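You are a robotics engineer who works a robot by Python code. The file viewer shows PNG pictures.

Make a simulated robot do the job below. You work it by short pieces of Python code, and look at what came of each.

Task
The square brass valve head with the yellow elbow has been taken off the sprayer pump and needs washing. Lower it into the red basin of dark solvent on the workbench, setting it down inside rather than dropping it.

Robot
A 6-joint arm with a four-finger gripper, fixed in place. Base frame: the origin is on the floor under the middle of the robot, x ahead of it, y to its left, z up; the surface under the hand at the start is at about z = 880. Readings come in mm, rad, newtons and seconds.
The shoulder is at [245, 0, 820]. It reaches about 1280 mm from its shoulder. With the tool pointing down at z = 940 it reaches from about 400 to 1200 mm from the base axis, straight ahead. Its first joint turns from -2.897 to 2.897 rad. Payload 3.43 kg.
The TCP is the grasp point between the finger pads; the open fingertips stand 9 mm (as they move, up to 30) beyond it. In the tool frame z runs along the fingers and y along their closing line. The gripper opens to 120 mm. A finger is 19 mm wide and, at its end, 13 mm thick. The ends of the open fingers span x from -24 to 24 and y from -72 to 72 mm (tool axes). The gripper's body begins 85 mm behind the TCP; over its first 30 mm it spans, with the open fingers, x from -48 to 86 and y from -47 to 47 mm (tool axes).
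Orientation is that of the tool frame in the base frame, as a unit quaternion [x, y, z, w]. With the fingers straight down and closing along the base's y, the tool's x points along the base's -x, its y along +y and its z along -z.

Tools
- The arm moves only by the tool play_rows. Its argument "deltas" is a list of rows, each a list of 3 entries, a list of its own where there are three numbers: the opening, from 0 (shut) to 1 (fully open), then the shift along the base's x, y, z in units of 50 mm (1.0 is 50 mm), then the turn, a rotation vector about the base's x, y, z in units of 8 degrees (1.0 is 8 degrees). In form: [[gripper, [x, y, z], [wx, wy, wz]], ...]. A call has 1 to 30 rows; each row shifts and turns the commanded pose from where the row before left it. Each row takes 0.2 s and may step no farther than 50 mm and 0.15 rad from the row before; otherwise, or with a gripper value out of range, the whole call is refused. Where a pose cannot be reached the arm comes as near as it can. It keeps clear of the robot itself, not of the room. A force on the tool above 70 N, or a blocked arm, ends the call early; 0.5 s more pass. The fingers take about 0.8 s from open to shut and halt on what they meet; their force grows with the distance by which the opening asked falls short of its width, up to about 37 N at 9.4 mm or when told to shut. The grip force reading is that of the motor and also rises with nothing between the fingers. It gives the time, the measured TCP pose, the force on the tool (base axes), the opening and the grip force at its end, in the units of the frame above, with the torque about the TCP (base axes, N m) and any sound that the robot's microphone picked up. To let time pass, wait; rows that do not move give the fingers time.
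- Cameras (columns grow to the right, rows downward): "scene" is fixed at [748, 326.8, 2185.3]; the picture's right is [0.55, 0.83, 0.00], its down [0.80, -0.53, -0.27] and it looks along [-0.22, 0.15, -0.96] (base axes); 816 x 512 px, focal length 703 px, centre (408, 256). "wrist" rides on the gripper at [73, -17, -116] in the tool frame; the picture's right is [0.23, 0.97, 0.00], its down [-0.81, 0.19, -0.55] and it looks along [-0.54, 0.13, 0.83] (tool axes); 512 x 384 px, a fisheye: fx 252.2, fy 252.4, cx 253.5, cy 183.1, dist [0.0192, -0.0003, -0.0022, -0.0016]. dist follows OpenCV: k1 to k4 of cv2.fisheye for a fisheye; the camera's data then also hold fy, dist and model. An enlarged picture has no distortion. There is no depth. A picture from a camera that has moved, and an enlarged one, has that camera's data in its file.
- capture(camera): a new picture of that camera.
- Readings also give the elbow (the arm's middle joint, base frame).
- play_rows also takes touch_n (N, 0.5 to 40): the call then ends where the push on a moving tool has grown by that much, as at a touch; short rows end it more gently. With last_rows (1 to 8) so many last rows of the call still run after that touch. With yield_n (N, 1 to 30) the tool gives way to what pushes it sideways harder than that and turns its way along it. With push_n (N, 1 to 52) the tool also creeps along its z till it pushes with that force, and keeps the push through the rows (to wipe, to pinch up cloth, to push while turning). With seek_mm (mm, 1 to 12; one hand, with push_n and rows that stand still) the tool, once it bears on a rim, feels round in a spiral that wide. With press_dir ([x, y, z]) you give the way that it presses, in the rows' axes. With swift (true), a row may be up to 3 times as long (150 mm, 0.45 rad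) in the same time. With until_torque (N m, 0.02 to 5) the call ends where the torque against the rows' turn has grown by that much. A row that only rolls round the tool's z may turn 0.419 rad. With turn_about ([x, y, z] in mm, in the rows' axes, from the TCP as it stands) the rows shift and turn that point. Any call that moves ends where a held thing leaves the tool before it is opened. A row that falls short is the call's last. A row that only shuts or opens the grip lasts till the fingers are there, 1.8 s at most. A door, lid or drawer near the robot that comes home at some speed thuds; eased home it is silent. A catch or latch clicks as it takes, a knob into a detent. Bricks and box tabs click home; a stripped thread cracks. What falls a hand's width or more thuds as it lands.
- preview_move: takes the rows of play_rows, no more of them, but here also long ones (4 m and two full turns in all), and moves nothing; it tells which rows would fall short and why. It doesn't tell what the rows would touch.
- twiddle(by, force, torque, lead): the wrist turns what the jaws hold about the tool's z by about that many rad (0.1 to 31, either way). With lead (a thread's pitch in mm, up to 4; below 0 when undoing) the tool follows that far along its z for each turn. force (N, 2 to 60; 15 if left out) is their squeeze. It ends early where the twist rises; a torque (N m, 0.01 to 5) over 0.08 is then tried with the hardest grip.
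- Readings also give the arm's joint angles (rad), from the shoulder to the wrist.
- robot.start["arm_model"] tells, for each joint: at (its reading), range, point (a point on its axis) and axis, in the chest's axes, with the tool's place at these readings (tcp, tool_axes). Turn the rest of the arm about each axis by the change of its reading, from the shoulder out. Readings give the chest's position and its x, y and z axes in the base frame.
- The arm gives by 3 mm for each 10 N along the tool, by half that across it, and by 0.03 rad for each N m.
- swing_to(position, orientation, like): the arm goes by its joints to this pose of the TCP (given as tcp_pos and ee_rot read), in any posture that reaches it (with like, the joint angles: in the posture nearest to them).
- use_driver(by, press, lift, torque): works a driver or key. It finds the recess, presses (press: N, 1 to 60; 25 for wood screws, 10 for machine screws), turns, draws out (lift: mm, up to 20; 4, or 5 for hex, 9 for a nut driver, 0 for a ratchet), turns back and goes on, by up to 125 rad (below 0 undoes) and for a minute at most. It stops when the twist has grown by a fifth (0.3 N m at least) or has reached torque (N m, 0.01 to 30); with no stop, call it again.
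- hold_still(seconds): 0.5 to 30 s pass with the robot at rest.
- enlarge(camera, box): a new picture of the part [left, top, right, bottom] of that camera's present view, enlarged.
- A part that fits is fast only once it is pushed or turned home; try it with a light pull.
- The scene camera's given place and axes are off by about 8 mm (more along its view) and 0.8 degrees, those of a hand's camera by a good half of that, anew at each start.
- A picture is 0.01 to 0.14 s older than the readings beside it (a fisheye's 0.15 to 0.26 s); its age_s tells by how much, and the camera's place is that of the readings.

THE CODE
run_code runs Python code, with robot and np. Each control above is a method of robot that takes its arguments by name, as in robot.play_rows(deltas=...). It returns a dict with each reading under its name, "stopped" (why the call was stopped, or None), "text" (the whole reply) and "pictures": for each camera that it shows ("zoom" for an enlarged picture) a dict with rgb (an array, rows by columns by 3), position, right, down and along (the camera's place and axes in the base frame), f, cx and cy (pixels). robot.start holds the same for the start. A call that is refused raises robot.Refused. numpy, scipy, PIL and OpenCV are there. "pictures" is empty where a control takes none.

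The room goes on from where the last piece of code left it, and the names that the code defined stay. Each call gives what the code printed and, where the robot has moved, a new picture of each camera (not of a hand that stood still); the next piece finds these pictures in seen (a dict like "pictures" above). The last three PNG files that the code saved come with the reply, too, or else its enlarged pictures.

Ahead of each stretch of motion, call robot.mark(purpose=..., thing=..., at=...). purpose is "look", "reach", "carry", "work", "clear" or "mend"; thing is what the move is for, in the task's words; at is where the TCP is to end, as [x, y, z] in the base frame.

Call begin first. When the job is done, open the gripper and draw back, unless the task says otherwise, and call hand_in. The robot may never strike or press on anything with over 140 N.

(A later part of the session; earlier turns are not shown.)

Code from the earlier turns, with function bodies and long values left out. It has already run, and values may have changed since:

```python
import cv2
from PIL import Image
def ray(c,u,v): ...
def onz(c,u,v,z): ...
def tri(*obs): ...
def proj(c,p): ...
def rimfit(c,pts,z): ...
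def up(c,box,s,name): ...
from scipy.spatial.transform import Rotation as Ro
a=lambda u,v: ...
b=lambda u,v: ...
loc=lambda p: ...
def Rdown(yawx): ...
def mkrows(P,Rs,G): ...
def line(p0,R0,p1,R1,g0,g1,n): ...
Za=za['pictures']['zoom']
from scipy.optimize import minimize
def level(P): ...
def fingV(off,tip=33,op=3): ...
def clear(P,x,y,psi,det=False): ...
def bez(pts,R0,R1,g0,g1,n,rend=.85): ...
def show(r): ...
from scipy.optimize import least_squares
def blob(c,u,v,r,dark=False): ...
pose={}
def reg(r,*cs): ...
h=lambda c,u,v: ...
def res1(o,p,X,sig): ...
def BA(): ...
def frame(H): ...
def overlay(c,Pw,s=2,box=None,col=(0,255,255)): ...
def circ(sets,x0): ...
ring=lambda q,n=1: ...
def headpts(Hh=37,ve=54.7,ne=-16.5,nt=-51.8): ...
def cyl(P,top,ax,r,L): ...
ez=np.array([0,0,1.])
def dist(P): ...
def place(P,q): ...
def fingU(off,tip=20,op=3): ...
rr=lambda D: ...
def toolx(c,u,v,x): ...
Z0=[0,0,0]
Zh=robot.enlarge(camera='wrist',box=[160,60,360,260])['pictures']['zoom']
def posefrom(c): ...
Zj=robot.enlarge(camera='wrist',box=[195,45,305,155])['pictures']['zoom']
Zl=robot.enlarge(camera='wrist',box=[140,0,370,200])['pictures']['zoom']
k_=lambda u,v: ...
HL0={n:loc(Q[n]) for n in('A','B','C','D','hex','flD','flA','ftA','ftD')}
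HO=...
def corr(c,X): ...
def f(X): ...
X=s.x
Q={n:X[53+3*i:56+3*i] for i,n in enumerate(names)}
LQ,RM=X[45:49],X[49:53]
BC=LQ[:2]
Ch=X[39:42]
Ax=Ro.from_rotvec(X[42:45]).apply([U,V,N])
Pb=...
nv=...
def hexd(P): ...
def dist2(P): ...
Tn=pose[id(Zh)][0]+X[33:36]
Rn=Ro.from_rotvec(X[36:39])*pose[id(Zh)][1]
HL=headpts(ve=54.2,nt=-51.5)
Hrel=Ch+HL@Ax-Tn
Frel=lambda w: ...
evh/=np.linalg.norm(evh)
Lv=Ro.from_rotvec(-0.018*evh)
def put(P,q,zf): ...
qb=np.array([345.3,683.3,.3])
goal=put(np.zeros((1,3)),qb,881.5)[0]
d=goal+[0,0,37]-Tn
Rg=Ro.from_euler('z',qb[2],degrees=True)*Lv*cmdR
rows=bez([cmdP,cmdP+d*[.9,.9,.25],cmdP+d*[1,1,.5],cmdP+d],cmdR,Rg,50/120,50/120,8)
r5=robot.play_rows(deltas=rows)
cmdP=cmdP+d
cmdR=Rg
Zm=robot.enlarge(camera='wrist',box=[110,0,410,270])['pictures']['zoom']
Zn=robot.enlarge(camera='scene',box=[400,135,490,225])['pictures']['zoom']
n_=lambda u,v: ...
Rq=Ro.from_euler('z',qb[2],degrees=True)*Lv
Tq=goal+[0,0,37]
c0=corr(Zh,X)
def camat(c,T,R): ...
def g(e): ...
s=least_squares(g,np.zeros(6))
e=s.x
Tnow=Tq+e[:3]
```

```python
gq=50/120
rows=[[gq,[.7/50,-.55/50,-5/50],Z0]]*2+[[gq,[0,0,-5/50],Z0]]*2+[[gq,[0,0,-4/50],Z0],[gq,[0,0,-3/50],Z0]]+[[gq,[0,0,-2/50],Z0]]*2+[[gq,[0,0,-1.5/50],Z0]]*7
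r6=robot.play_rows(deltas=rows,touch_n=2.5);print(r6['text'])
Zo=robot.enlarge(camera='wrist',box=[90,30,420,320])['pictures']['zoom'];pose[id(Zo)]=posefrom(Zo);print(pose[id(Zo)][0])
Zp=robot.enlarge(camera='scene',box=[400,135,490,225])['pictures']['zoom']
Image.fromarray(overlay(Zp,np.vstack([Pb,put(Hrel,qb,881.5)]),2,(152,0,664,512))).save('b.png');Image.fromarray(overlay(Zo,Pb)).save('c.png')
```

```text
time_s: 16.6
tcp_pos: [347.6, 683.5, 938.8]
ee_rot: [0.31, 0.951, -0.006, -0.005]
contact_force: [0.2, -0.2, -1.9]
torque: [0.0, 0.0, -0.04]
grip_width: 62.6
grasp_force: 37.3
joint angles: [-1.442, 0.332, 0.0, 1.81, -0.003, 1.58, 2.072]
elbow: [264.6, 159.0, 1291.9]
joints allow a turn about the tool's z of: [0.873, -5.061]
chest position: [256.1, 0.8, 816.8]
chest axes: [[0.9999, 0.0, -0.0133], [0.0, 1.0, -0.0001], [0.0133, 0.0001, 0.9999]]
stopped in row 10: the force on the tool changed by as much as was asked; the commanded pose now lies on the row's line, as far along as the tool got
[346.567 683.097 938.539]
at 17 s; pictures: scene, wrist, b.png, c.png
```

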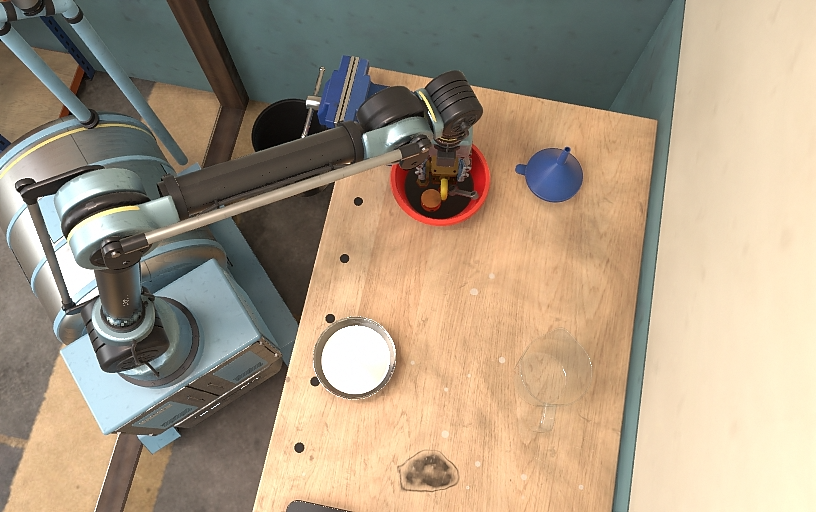

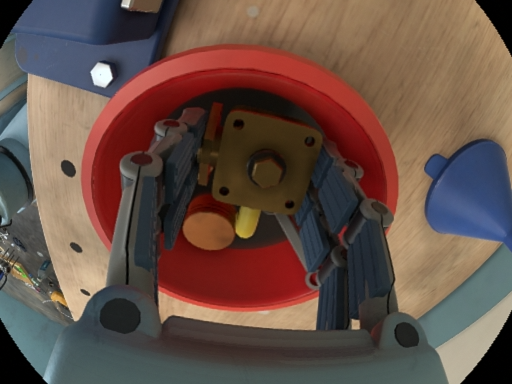

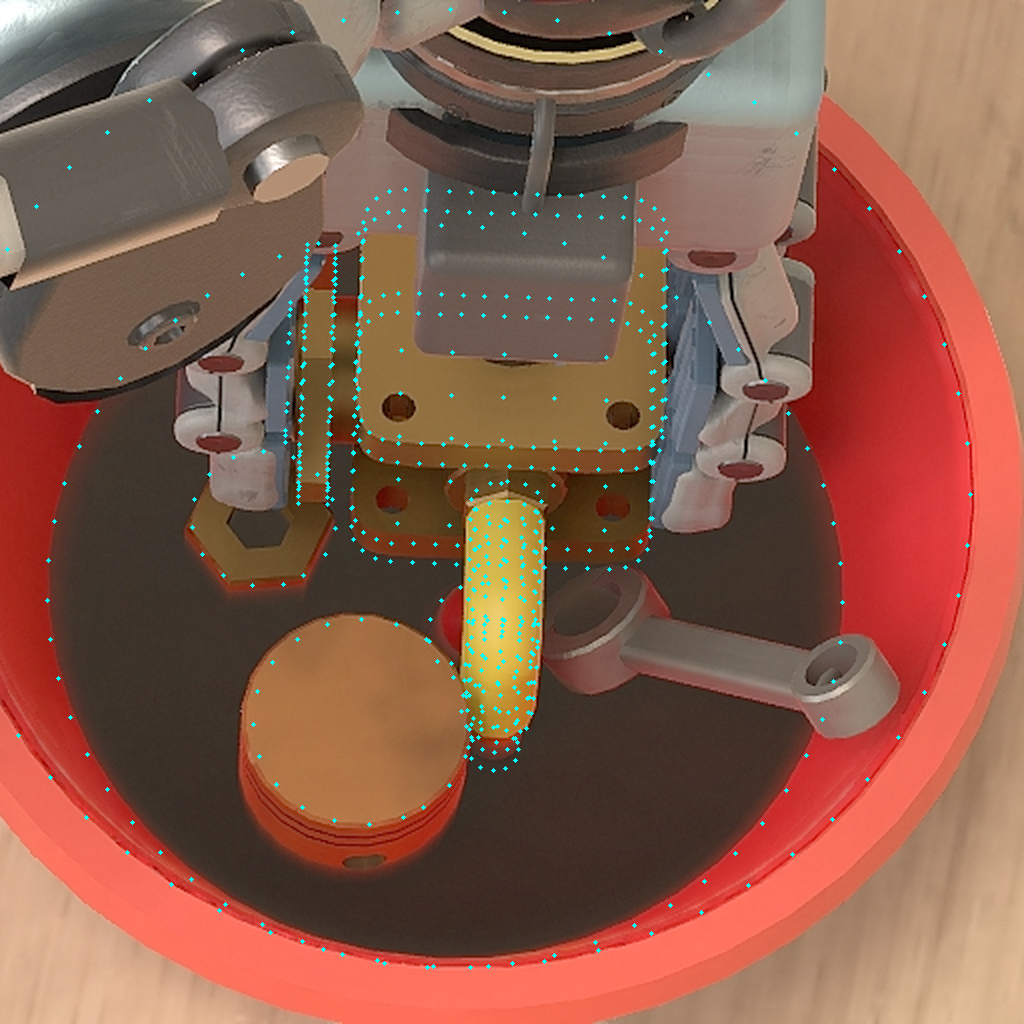

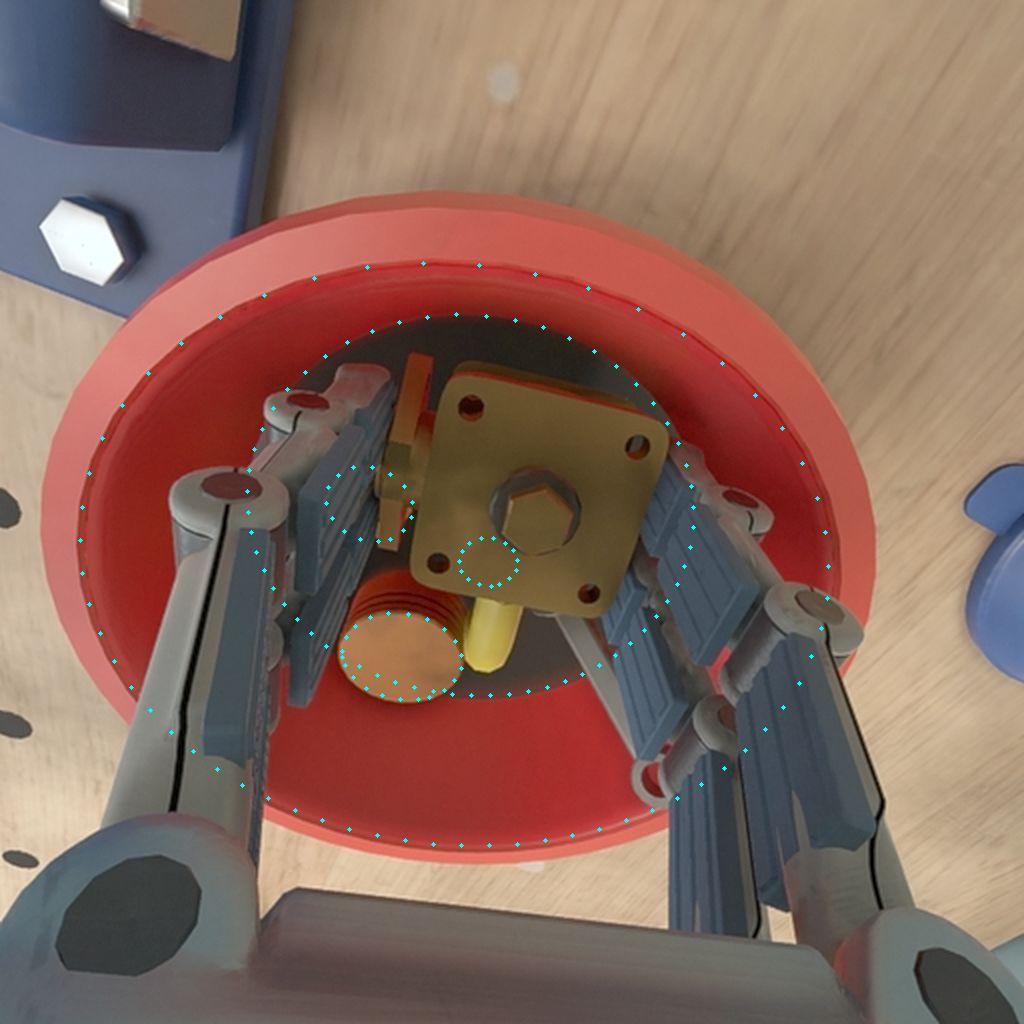

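```python
Zq=robot.enlarge(camera='wrist',box=[160,60,360,260])['pictures']['zoom'];pose[id(Zq)]=posefrom(Zq)
im=overlay(Zq,[])
for n,o in HO[:9]:cv2.circle(im,(int(o[1]*2+.5),int(o[2]*2+.5)),2,(0,255,255),-1)
Image.fromarray(im).save('a.png')
A_=cv2.cvtColor(Zn['rgb'],cv2.COLOR_RGB2GRAY)[:,152:664];B_=cv2.cvtColor(Zp['rgb'],cv2.COLOR_RGB2GRAY)[:,152:664]
Image.fromarray((np.clip(np.dstack([A_,B_,B_])/170.,0,1)**.7*255).astype(np.uint8)).resize((1024,1024),Image.LANCZOS).save('b.png')
Zr=robot.enlarge(camera='wrist',box=[165,75,255,165])['pictures']['zoom'];Zs=robot.enlarge(camera='wrist',box=[275,95,365,185])['pictures']['zoom']
Image.fromarray((np.clip(np.hstack([Zr['rgb'],Zs['rgb']])/150.,0,1)**.7*255).astype(np.uint8)).resize((1536,768),Image.LANCZOS).save('c.png')
```

```text
at 17 s; pictures: a.png, b.png, c.png
```

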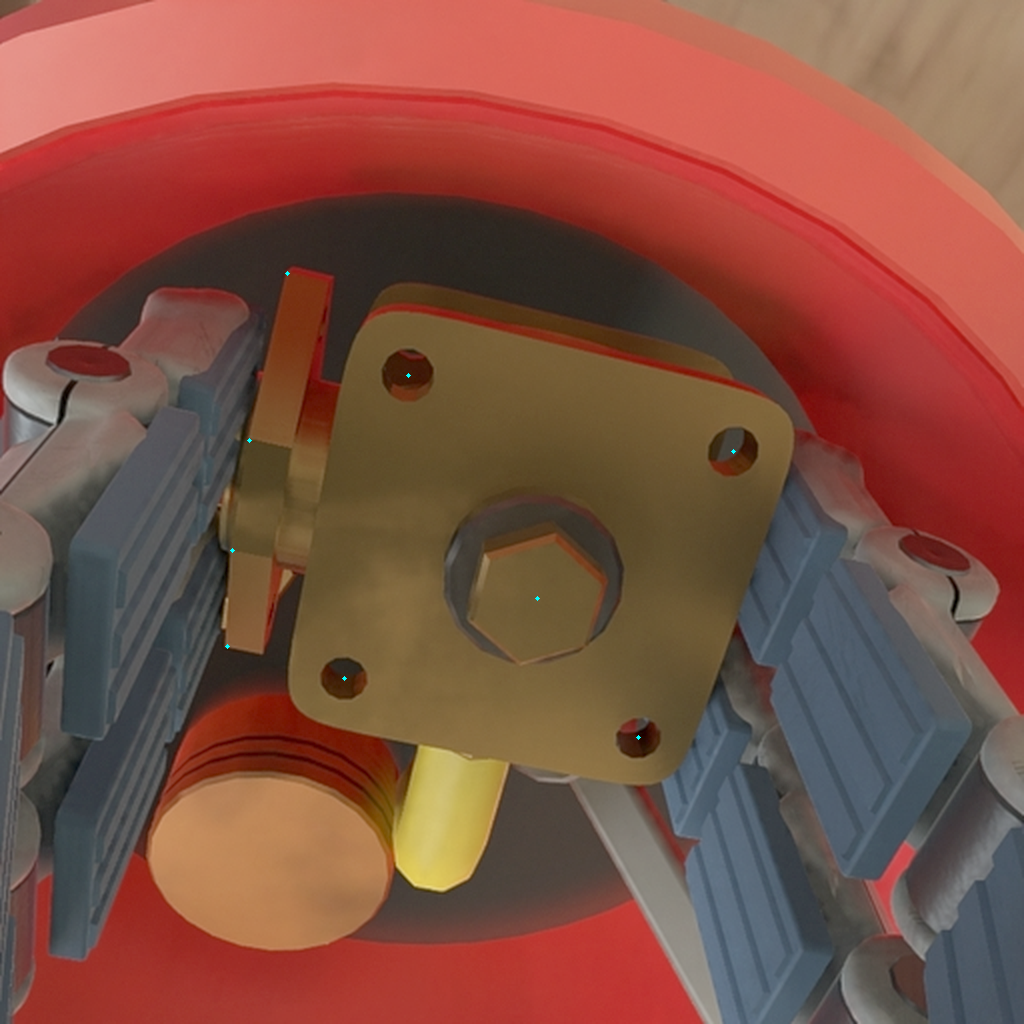

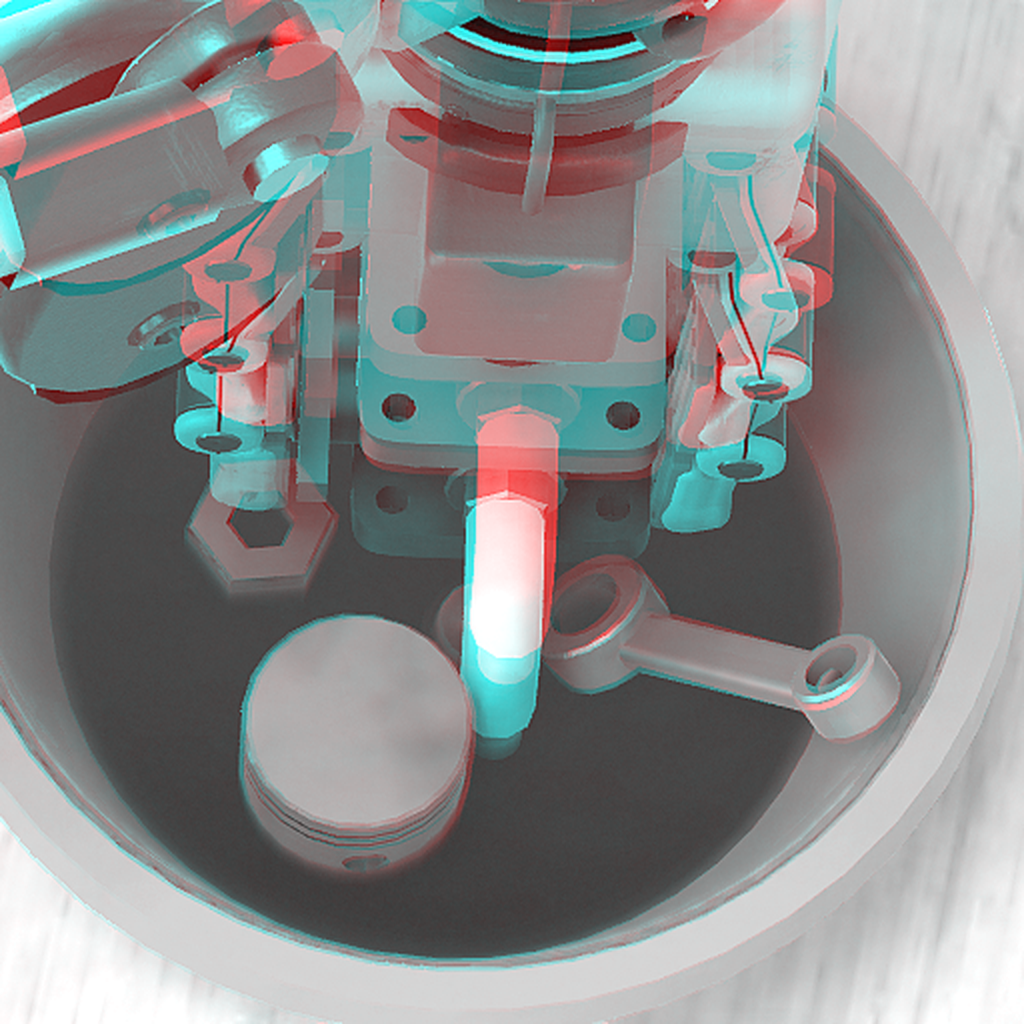

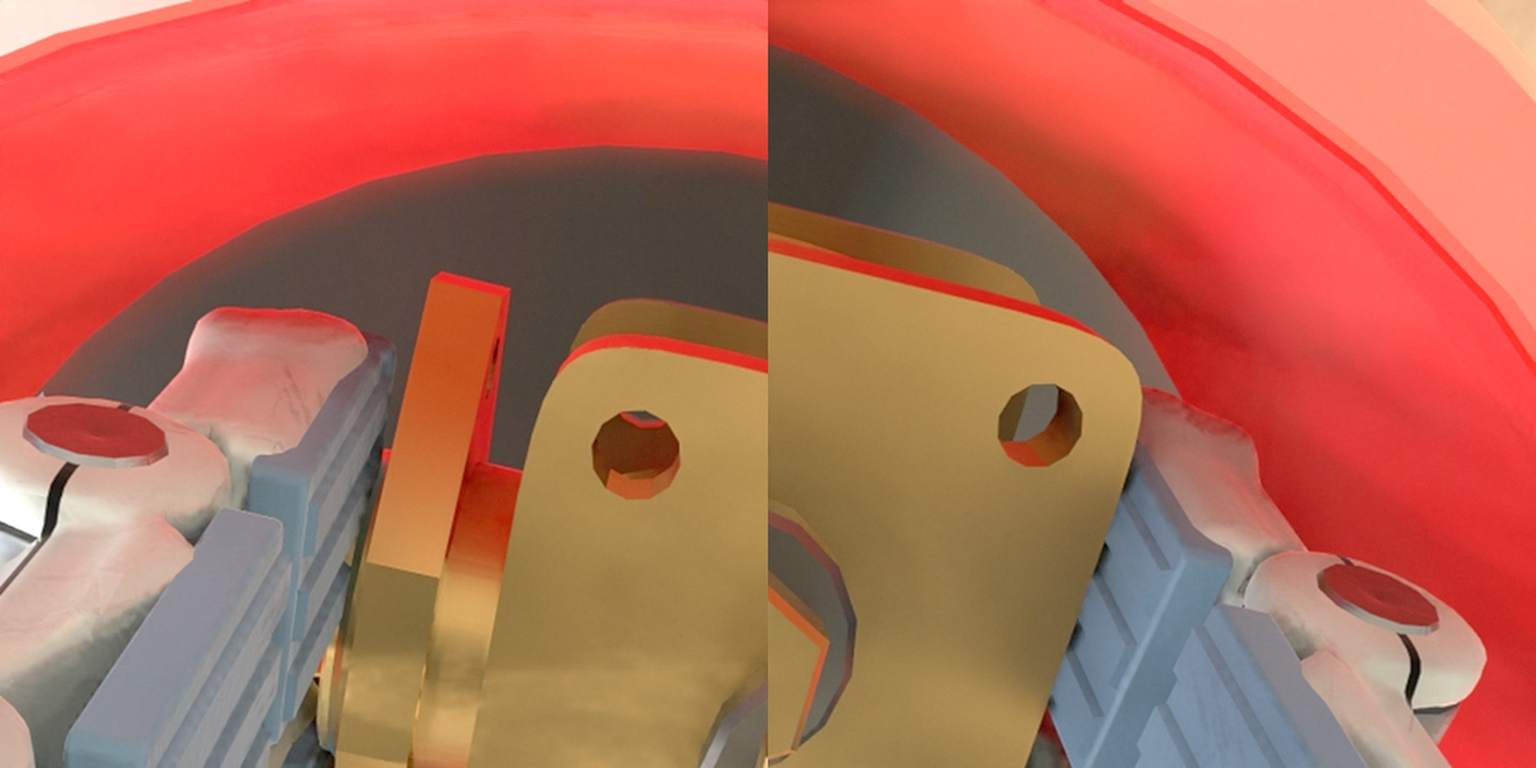

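```python
rows=[[gq,[-.15/50,.2/50,-1/50],Z0]]*4+[[gq,[0,0,-1/50],Z0]]*4
r7=robot.play_rows(deltas=rows,touch_n=3.5);print(r7['text'])
Zo=robot.enlarge(camera='wrist',box=[160,60,360,260])['pictures']['zoom'];pose[id(Zo)]=posefrom(Zo);print(pose[id(Zo)][0])
Zp2=robot.enlarge(camera='scene',box=[400,135,490,225])['pictures']['zoom']
im=overlay(Zo,[])
for n,o in HO[:9]:cv2.circle(im,(int(o[1]*2+.5),int(o[2]*2+.5)),2,(0,255,255),-1)
Image.fromarray(overlay(Zp2,Pb,2,(152,0,664,512))).save('b.png');Image.fromarray(im).save('c.png')
```

```text
time_s: 18.4
tcp_pos: [347.6, 685.6, 933.8]
ee_rot: [0.311, 0.95, -0.006, -0.002]
contact_force: [0.2, -0.1, -0.9]
torque: [-0.05, -0.02, 0.01]
grip_width: 62.6
grasp_force: 37.0
joint angles: [-1.443, 0.339, 0.0, 1.819, -0.005, 1.581, 2.073]
elbow: [266.9, 164.8, 1289.2]
joints allow a turn about the tool's z of: [0.873, -5.061]
chest position: [256.1, 0.7, 816.9]
chest axes: [[0.9999, 0.0, -0.0132], [0.0, 1.0, -0.0001], [0.0132, 0.0001, 0.9999]]
stopped in row 6: the force on the tool changed by as much as was asked; the commanded pose now lies on the row's line, as far along as the tool got
[346.99  684.919 934.457]
at 18 s; pictures: scene, wrist, b.png, c.png
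```

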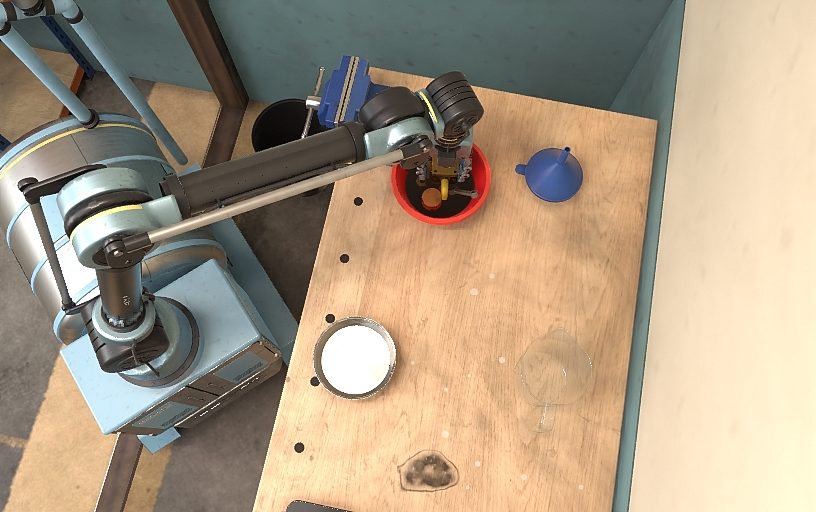

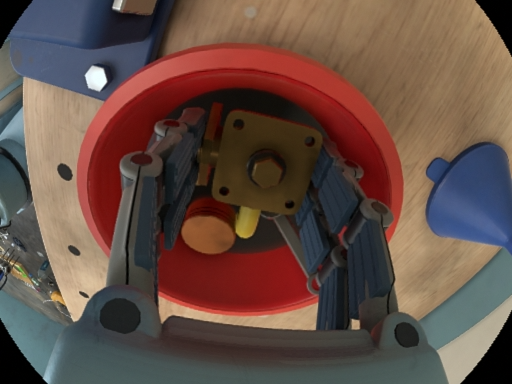

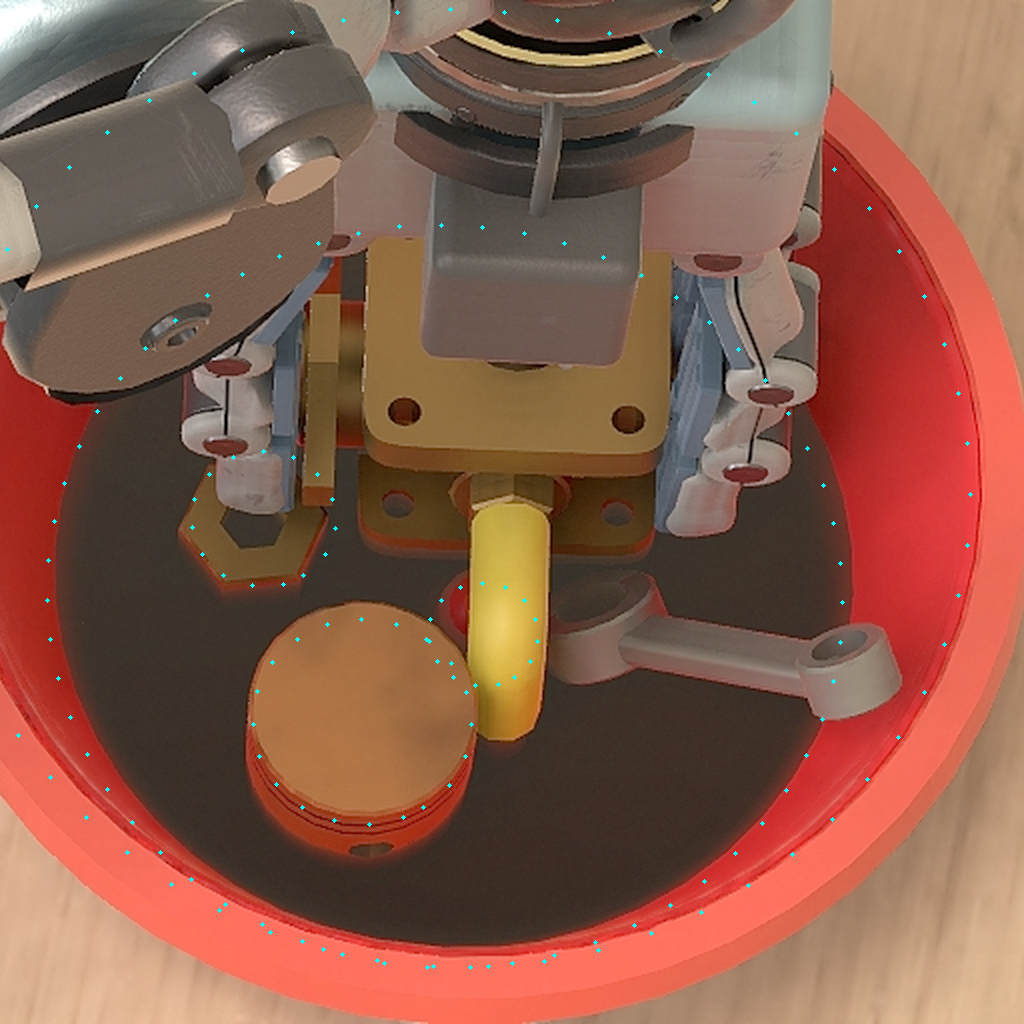

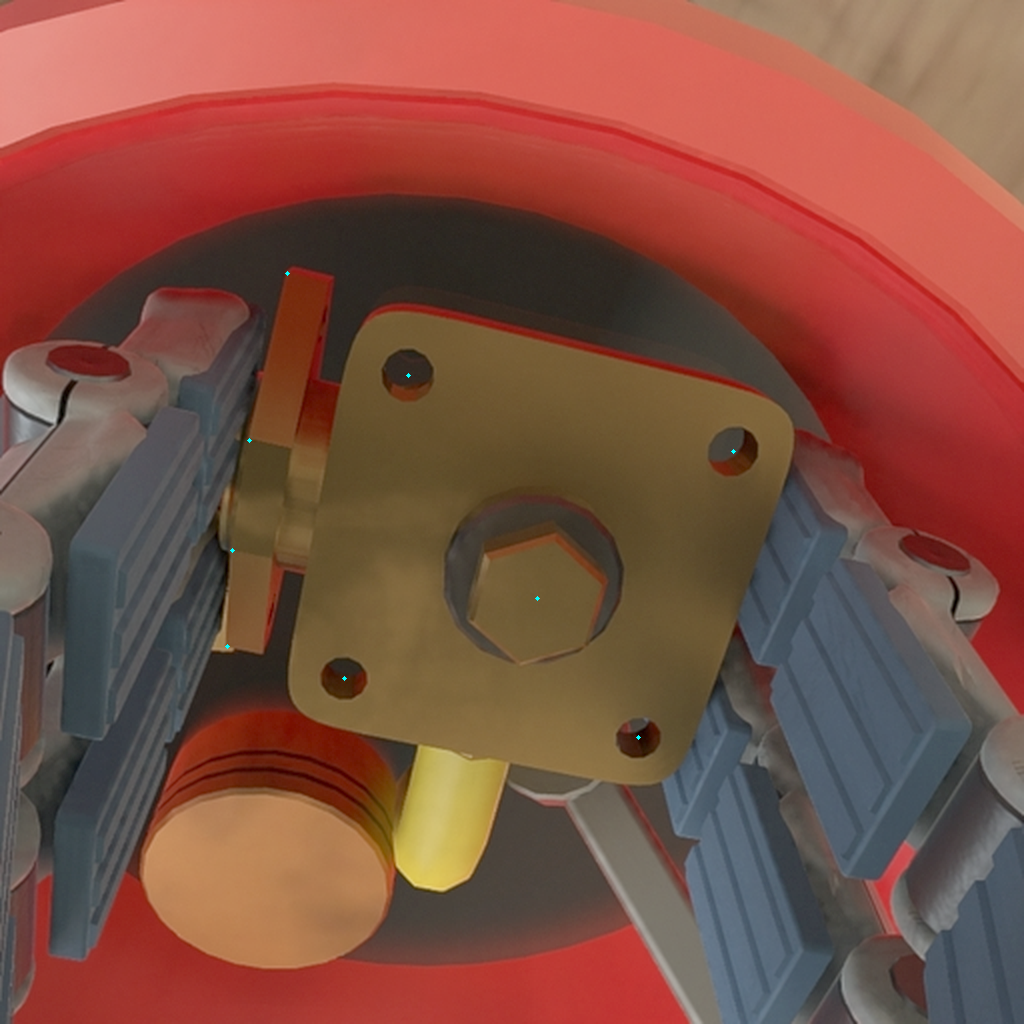

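```python
def crop(c,box,s,gain=150):
    im=Image.fromarray(c['rgb']).crop(box);im=np.array(im.resize((im.width*s,im.height*s),Image.LANCZOS));return (np.clip(im/gain,0,1)**.8*255).astype(np.uint8)
bx=(402,255,612,380)
Image.fromarray(np.vstack([crop(Zn,bx,5),crop(Zp2,bx,5)])).save('a.png')
Zt=robot.enlarge(camera='wrist',box=[250,200,350,300])['pictures']['zoom'];pose[id(Zt)]=posefrom(Zt)
Image.fromarray(crop(Zt,(0,0,512,512),2,200)).save('b.png')
Zu=robot.enlarge(camera='wrist',box=[70,30,420,330])['pictures']['zoom'];pose[id(Zu)]=posefrom(Zu)
Image.fromarray(overlay(Zu,[])).save('c.png')
```

```text
at 18 s; pictures: a.png, b.png, c.png
```

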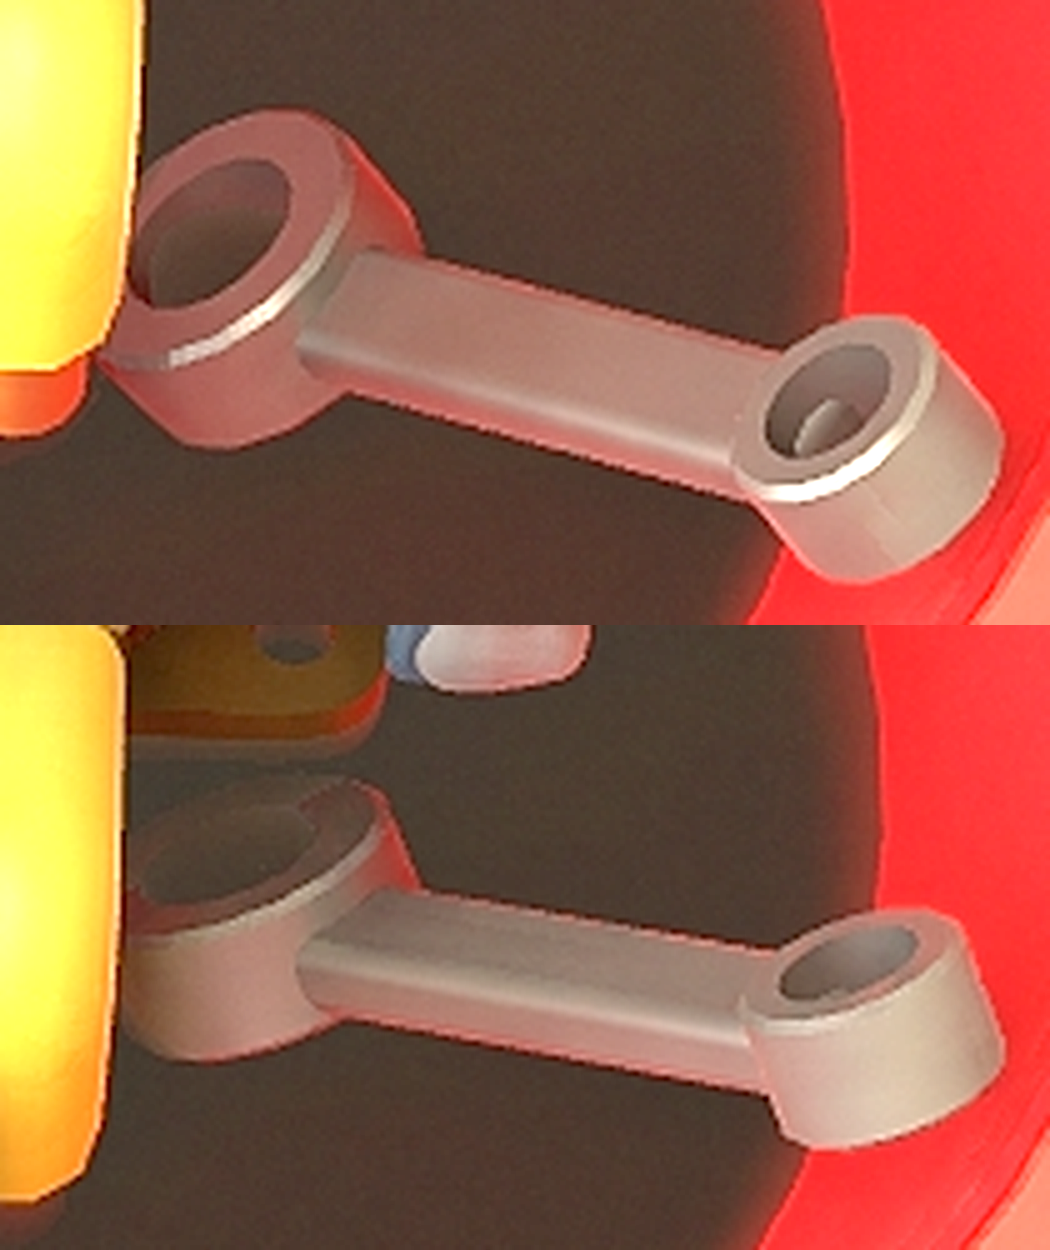

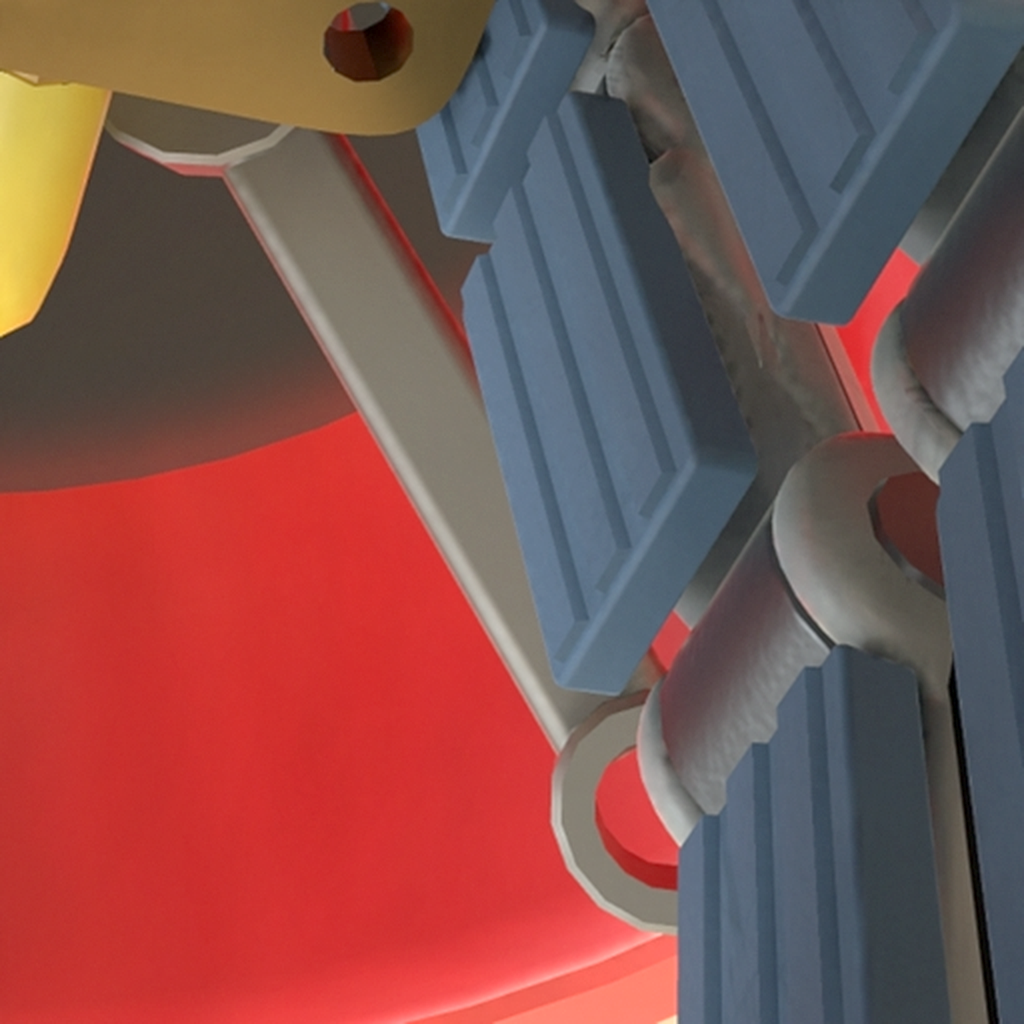

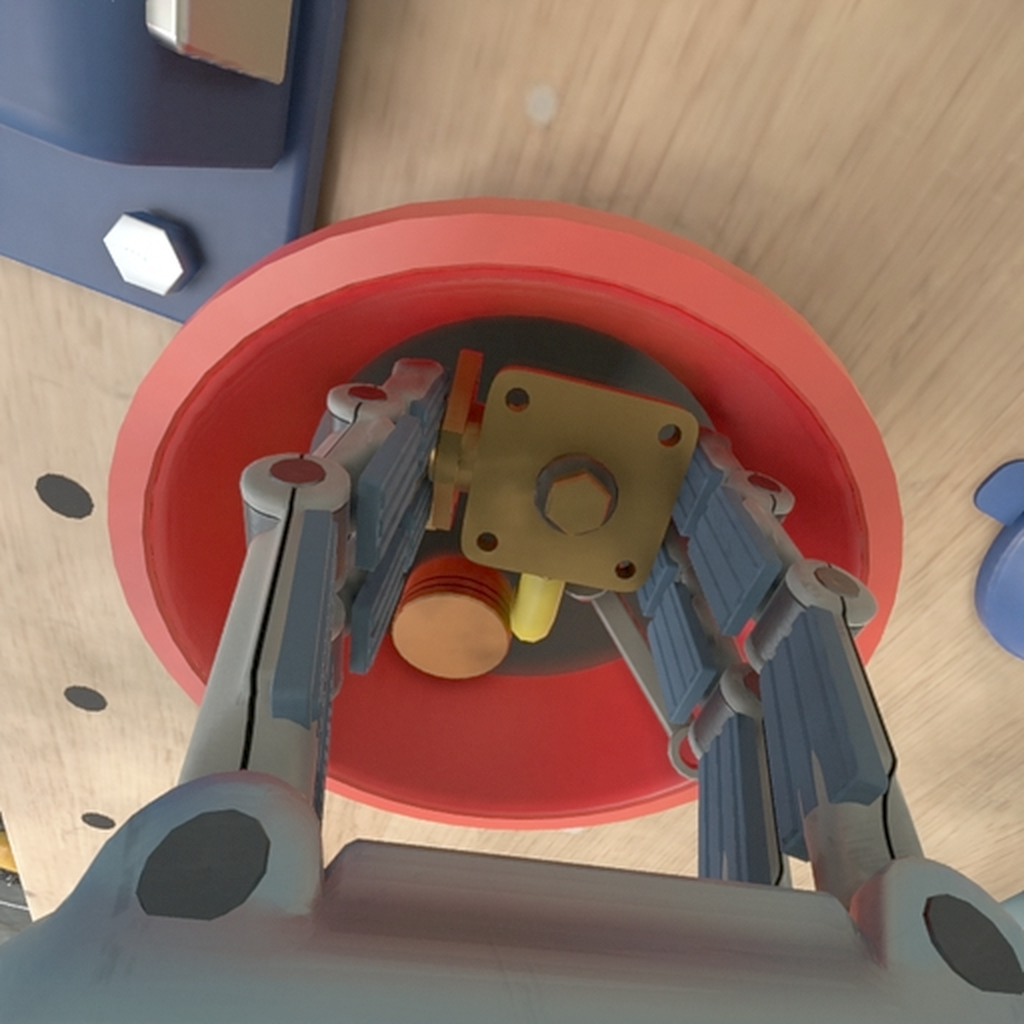

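```python
def headfit(c,pD,pC,z,R):
    def g(T):
        r=[]
        for n,p in(('D',pD),('C',pC)):
            O,d=ray(corr(c,X),152+(p[0]-.5)/2,(p[1]-.5)/2);q=np.r_[T,z]+R.apply(Ch+HL0[n]@Ax-Tn)-O;r.append(q-d*(q@d))
        return np.concatenate(r)
    return np.r_[least_squares(g,[346,684]).x,z]
R7=pose[id(Zu)][1]*Rn.inv();T7=headfit(Zp2,(404,411),(628,419),933.8,R7);T6=headfit(Zp,(398,407),(623,415),938.3,R7);print(T6,T7,R7.as_rotvec())
p_=lambda c,u,v,z:onz(corr(c,X),152+(u-.5)/2,(v-.5)/2,z)
sh=p_(Zp2,447+8,570-16,892)-p_(Zn,447,570,892);print('basin shift',sh)
cw=camat(Zu,T7,R7)
print('wrist rim',rimfit(cw,[((u-.5)/2,(v-.5)/2) for u,v in[(480,268),(152,510),(250,338),(740,335),(862,530),(510,815),(195,660)]],RM[2]),RM)
for nm,T,b0 in(('6',T6,BC+[-.3,.4]),('7',T7,BC+sh[:2])):
  for n,P in(('head',Hrel),('fing',Frel(62.6))):
    Pw=T+R7.apply(P);w=(LQ[3]+.35*(Pw[:,2]-LQ[2])-np.linalg.norm(Pw[:,:2]-b0,axis=1))*.944;L=Rn.inv().apply(P)
    for s_ in(-1,1):
        m=np.where(L[:,1]*s_>0)[0];i=m[w[m].argmin()];print(nm,n,s_,round(w[i],1),L[i].round(0),np.degrees(np.arctan2(*(Pw[i,:2]-b0)[::-1])).round(0))
# rod pose from the outlines of its two holes
def rodfit(c,big,small,oy,p0):
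    cc=corr(c,X);rd=Q['rods']-Q['rod'];L=np.linalg.norm(rd);rd=rd/L;rn=ez-rd*rd[2];rn/=np.linalg.norm(rn)
    def g(e):
        R=Ro.from_rotvec(e[3:6]);n=R.apply(rn);A=Q['rod']+e[:3];B=A+L*R.apply(rd);r=[e[2]/2,(B[2]-Q['rods'][2])/2]
        for C,rad,ps in((A,e[6],big),(B,e[7],small)):
            for u,v in ps:
                O,d=ray(cc,402+(u-2)/5,255+(v-oy-2)/5);P=O+d*((C-O)@n)/(d@n);r.append((np.linalg.norm(P-C)-rad)/.2)
        return r
    s=least_squares(g,np.r_[np.zeros(3),rd*p0,6.5,4.8]);print(s.x,round(s.cost,1));return Ro.from_rotvec(s.x[3:6]),s.x
Ra,_=rodfit(Zn,[(255,158),(291,190),(270,250),(225,292),(175,308),(135,270),(160,212),(205,172)],[(865,344),(890,375),(872,422),(835,452),(795,459),(765,425),(782,385),(820,352)],0,0)
Rb,eb=rodfit(Zp2,[(285,806),(316,828),(290,865),(240,893),(180,905),(142,882),(175,840),(230,814)],[(890,925),(920,943),(895,975),(855,995),(810,1002),(779,982),(805,951),(850,930)],625,-.35)
print('rod turned',np.degrees((Rb*Ra.inv()).magnitude()))
```

```text
[346.332 682.145 938.3  ] [346.011 683.774 933.8  ] [-0.006  0.013  0.006]
basin shift [-1.696  2.824  0.   ]
wrist rim (array([369.8, 664.3]), np.float64(86.9), np.float64(0.42)) [369.267 661.907 940.463  85.993]
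6 head -1 9.1 [ 26. -29.  38.] 169.0
6 head 1 4.1 [24. 29. 52.] 115.0
6 fing -1 7.0 [ 24. -44.  26.] -179.0
6 fing 1 4.2 [24. 44. 26.] 104.0
7 head -1 8.7 [ 26. -29.  38.] 170.0
7 head 1 3.7 [24. 29. 52.] 114.0
7 fing -1 6.5 [ 24. -44.  26.] -178.0
7 fing 1 3.7 [24. 44. 26.] 103.0
[-0.312  0.222 -0.422  0.067  0.007  0.057  6.437  4.926] 1.7
[ 4.433 -2.784 14.362  0.091  0.498  0.038  4.64  30.279] 494.1
rod turned 28.213562501823002
at 18 s; pictures: none, as the robot has not moved
```

```python
def rodfit(c,big,small,oy):
    cc=corr(c,X);rd=Q['rods']-Q['rod'];L=np.linalg.norm(rd);rd=rd/L;rn=ez-rd*rd[2];rn/=np.linalg.norm(rn)
    def g(e):
        R=Ro.from_rotvec(e[3:6]);n=R.apply(rn);A=Q['rod']+e[:3];B=A+L*R.apply(rd);r=[e[2]/2,(B[2]-Q['rods'][2])/2]
        for C,rad,ps in((A,6.45,big),(B,4.93,small)):
            for u,v in ps:
                O,d=ray(cc,402+(u-2)/5,255+(v-oy-2)/5);P=O+d*((C-O)@n)/(d@n);r.append((np.linalg.norm(P-C)-rad)/.2)
        return r
    m=lambda ps,z:onz(cc,402+(np.mean(ps,0)[0]-2)/5,255+(np.mean(ps,0)[1]-oy-2)/5,z)
    A0,B0=m(big,Q['rod'][2]-1),m(small,Q['rods'][2]-1);Rs=Ro.from_rotvec(np.cross(rd,(B0-A0)/np.linalg.norm(B0-A0)))
    s=min((least_squares(g,np.r_[A0-Q['rod'],(Rs*Ro.from_rotvec(rd*p0)).as_rotvec()]) for p0 in(-.4,-.2,0,.1)),key=lambda s:s.cost);print(s.x,round(s.cost,1));return Ro.from_rotvec(s.x[3:6]),s.x
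Ra,_=rodfit(Zn,[(255,158),(291,190),(270,250),(225,292),(175,308),(135,270),(160,212),(205,172)],[(865,344),(890,375),(872,422),(835,452),(795,459),(765,425),(782,385),(820,352)],0)
Rb,eb=rodfit(Zp2,[(285,806),(316,828),(290,865),(240,893),(180,905),(142,882),(175,840),(230,814)],[(890,925),(920,943),(895,975),(855,995),(810,1002),(779,982),(805,951),(850,930)],625)
print('rod turned',np.degrees((Rb*Ra.inv()).magnitude()))
b7=np.r_[BC+sh[:2],T7[2]]
for ang,tr in((0,0),(4,2),(5,2),(6,2),(7,2)):
    Rz=Ro.from_euler('z',ang,degrees=True);T=b7+Rz.apply(T7-b7)+tr*np.array([np.cos(np.radians(203)),np.sin(np.radians(203)),0])
    print(ang,tr,T-T7,rr(dist2(T-sh+(Rz*R7).apply(Hrel))),rr(dist2(T-sh+(Rz*R7).apply(Frel(62.6)))))
```

```text
[-0.314  0.225 -0.431  0.066  0.006  0.056] 1.7
[-0.178  1.491 -1.425 -0.197 -0.129 -0.164] 4.8
rod turned 21.139444349282876
0 0 [0. 0. 0.] {'wall': 3.7, 'nut': -1.9, 'piston': -0.1, 'red': 1.4, 'rod': -1.3} {'wall': 3.7, 'nut': 9.1, 'piston': 22.6, 'red': 24.7, 'rod': 4.7}
4 2 [-3.123 -2.384  0.   ] {'wall': 3.5, 'nut': -3.1, 'piston': 0.5, 'red': 1.5, 'rod': 1.2} {'wall': 3.9, 'nut': 9.1, 'piston': 22.5, 'red': 24.5, 'rod': 7.0}
5 2 [-3.426 -2.798  0.   ] {'wall': 3.5, 'nut': -3.6, 'piston': 1.0, 'red': 1.6, 'rod': 1.7} {'wall': 3.8, 'nut': 9.1, 'piston': 22.0, 'red': 24.6, 'rod': 7.5}
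6 2 [-3.722 -3.218  0.   ] {'wall': 3.5, 'nut': -3.9, 'piston': 1.4, 'red': 1.7, 'rod': 2.0} {'wall': 3.8, 'nut': 9.1, 'piston': 21.6, 'red': 24.8, 'rod': 7.9}
7 2 [-4.01  -3.642  0.   ] {'wall': 3.4, 'nut': -3.9, 'piston': 1.9, 'red': 1.7, 'rod': 2.4} {'wall': 3.8, 'nut': 9.1, 'piston': 21.1, 'red': 24.9, 'rod': 8.3}
at 18 s; pictures: none, as the robot has not moved
```

```python
robot.mark(purpose='mend',thing='square brass valve head',at=[344,682,934])
rows=[[gq,[-3.4*k/50,-2.9*k/50,0],[0,0,5*k/8]] for k in(.15,.25,.3,.2,.1)]+[[gq,Z0,Z0]]*3
r8=robot.play_rows(deltas=rows,touch_n=6);print(r8['text'])
def look():
    global Zo,Zp3
    Zo=robot.enlarge(camera='wrist',box=[160,60,360,260])['pictures']['zoom'];pose[id(Zo)]=posefrom(Zo);print(pose[id(Zo)][0])
    Zp3=robot.enlarge(camera='scene',box=[400,135,490,225])['pictures']['zoom'];pose.pop(id(Zp3),None)
    im=overlay(Zo,[])
    for n,o in HO[:9]:cv2.circle(im,(int(o[1]*2+.5),int(o[2]*2+.5)),2,(0,255,255),-1)
    Image.fromarray(overlay(Zp3,Pb,2,(152,0,664,512))).save('b.png');Image.fromarray(im).save('c.png')
look()
```

```text
time_s: 20.2
tcp_pos: [344.0, 682.1, 934.2]
ee_rot: [0.272, 0.962, -0.008, -0.003]
contact_force: [-0.1, -0.4, -2.3]
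mean force: [0.21, 0.15, -1.91]
torque: [-0.02, 0.01, -0.01]
grip_width: 62.6
grasp_force: 37.0
joint angles: [-1.447, 0.33, 0.0, 1.819, -0.005, 1.583, 1.997]
elbow: [265.3, 158.9, 1290.7]
joints allow a turn about the tool's z of: [1.047, -4.887]
chest position: [256.1, 0.8, 816.8]
chest axes: [[0.9999, 0.0, -0.0133], [0.0, 1.0, -0.0001], [0.0133, 0.0001, 0.9999]]
[343.109 680.314 935.322]
at 20 s; pictures: scene, wrist, b.png, c.png
```

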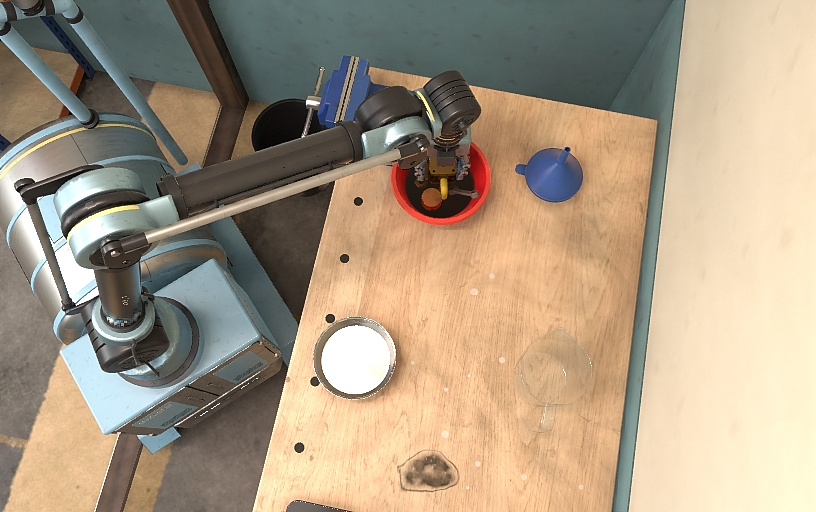

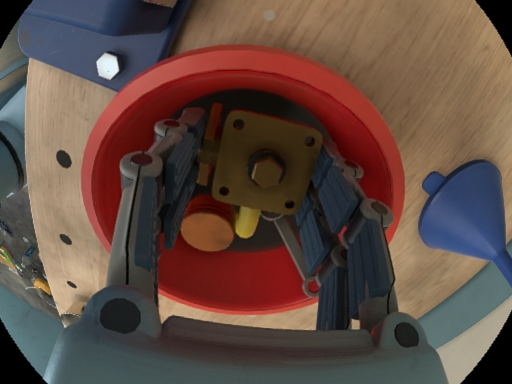

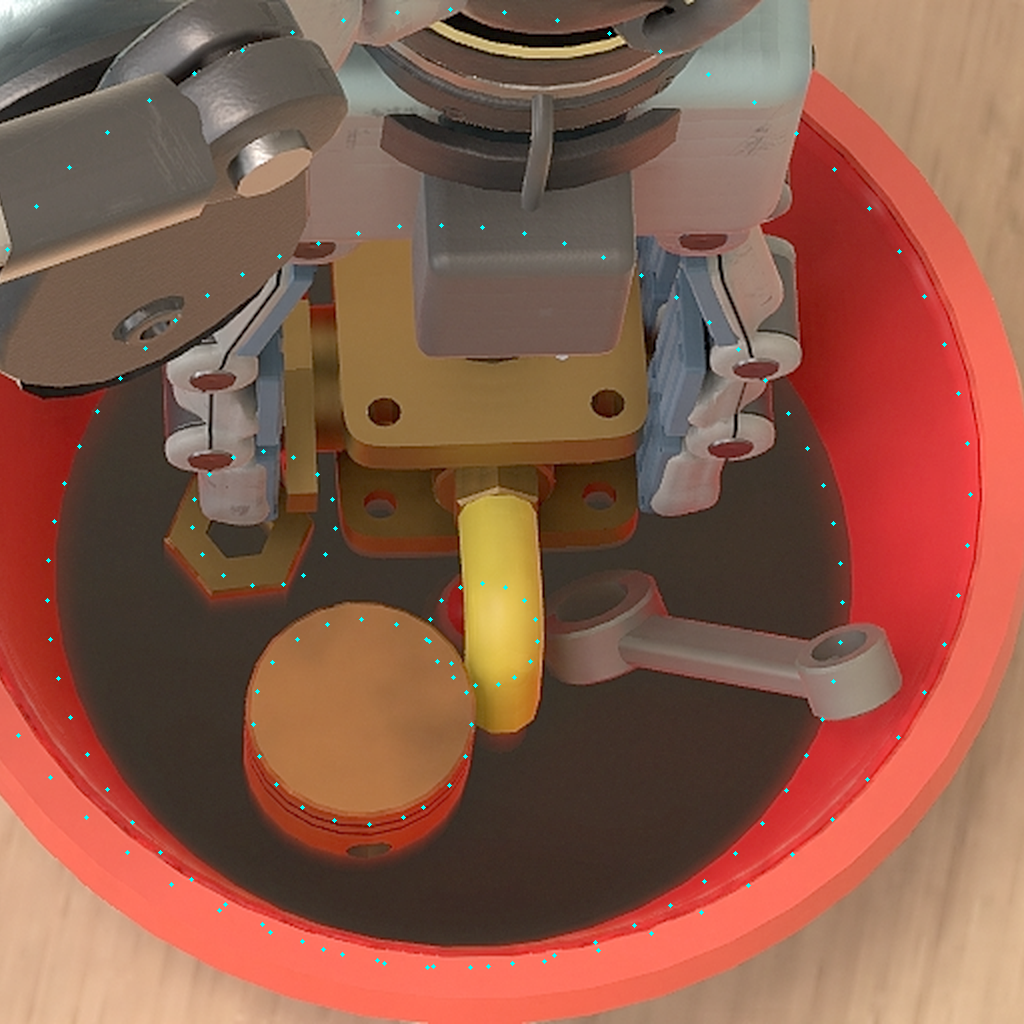

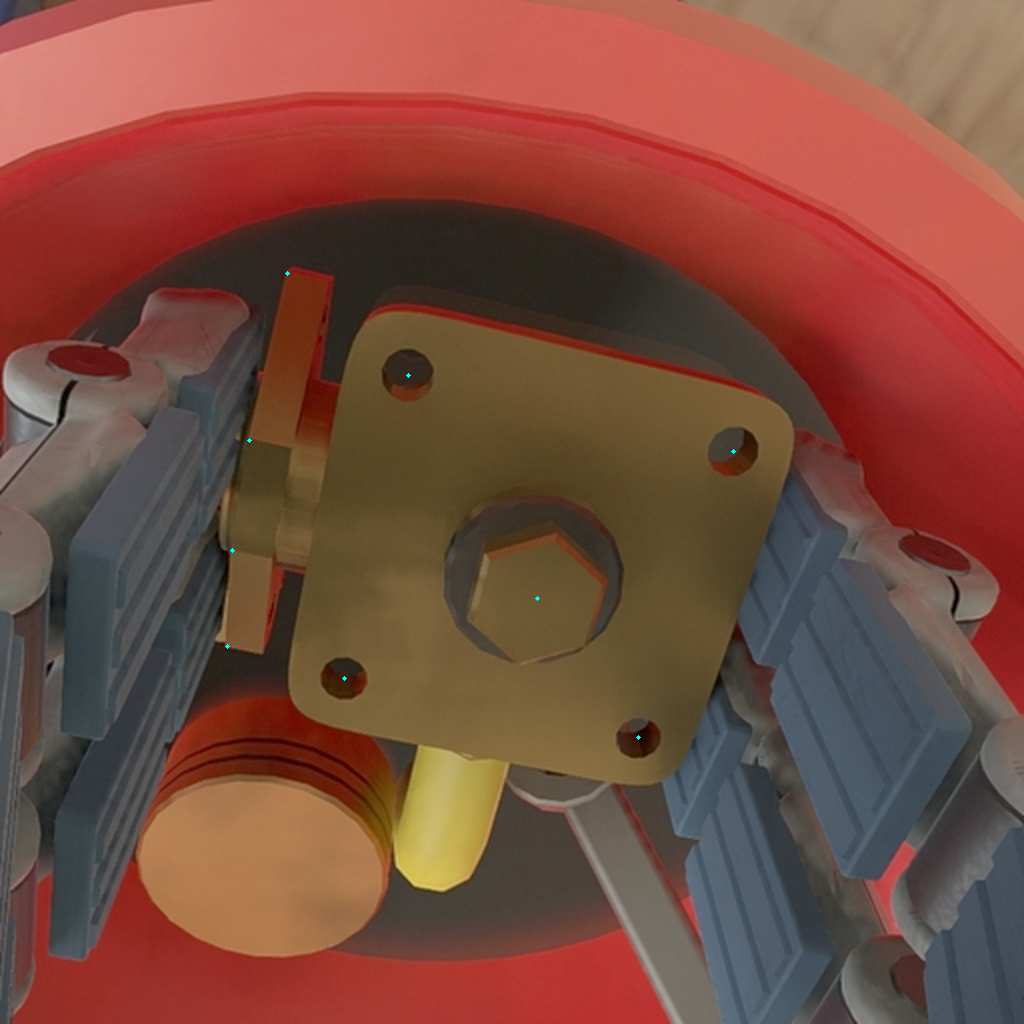

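```python
robot.mark(purpose='carry',thing='square brass valve head',at=[344,682,932])
rows=[[gq,[0,0,-.7/50],Z0]]*7+[[gq,[0,0,-.4/50],Z0],[gq,Z0,Z0],[gq,Z0,Z0],[gq,Z0,Z0]]
r9=robot.play_rows(deltas=rows,touch_n=3,last_rows=4);print(r9['text']);look()
```

```text
time_s: 22.7
tcp_pos: [342.8, 682.0, 933.2]
ee_rot: [0.272, 0.962, -0.009, -0.002]
contact_force: [-0.2, 0.0, -1.3]
mean force: [0.04, -0.16, -1.3]
torque: [-0.01, -0.05, 0.02]
grip_width: 62.6
grasp_force: 36.8
joint angles: [-1.447, 0.332, 0.0, 1.822, -0.007, 1.585, 1.997]
elbow: [265.3, 158.9, 1290.7]
joints allow a turn about the tool's z of: [1.047, -4.887]
a touch in row 5; it went on from row 8
chest position: [256.1, 0.7, 816.9]
chest axes: [[0.9999, 0.0, -0.0132], [0.0, 1.0, -0.0001], [0.0132, 0.0001, 0.9999]]
[342.663 680.385 933.636]
at 23 s; pictures: scene, wrist, b.png, c.png
```

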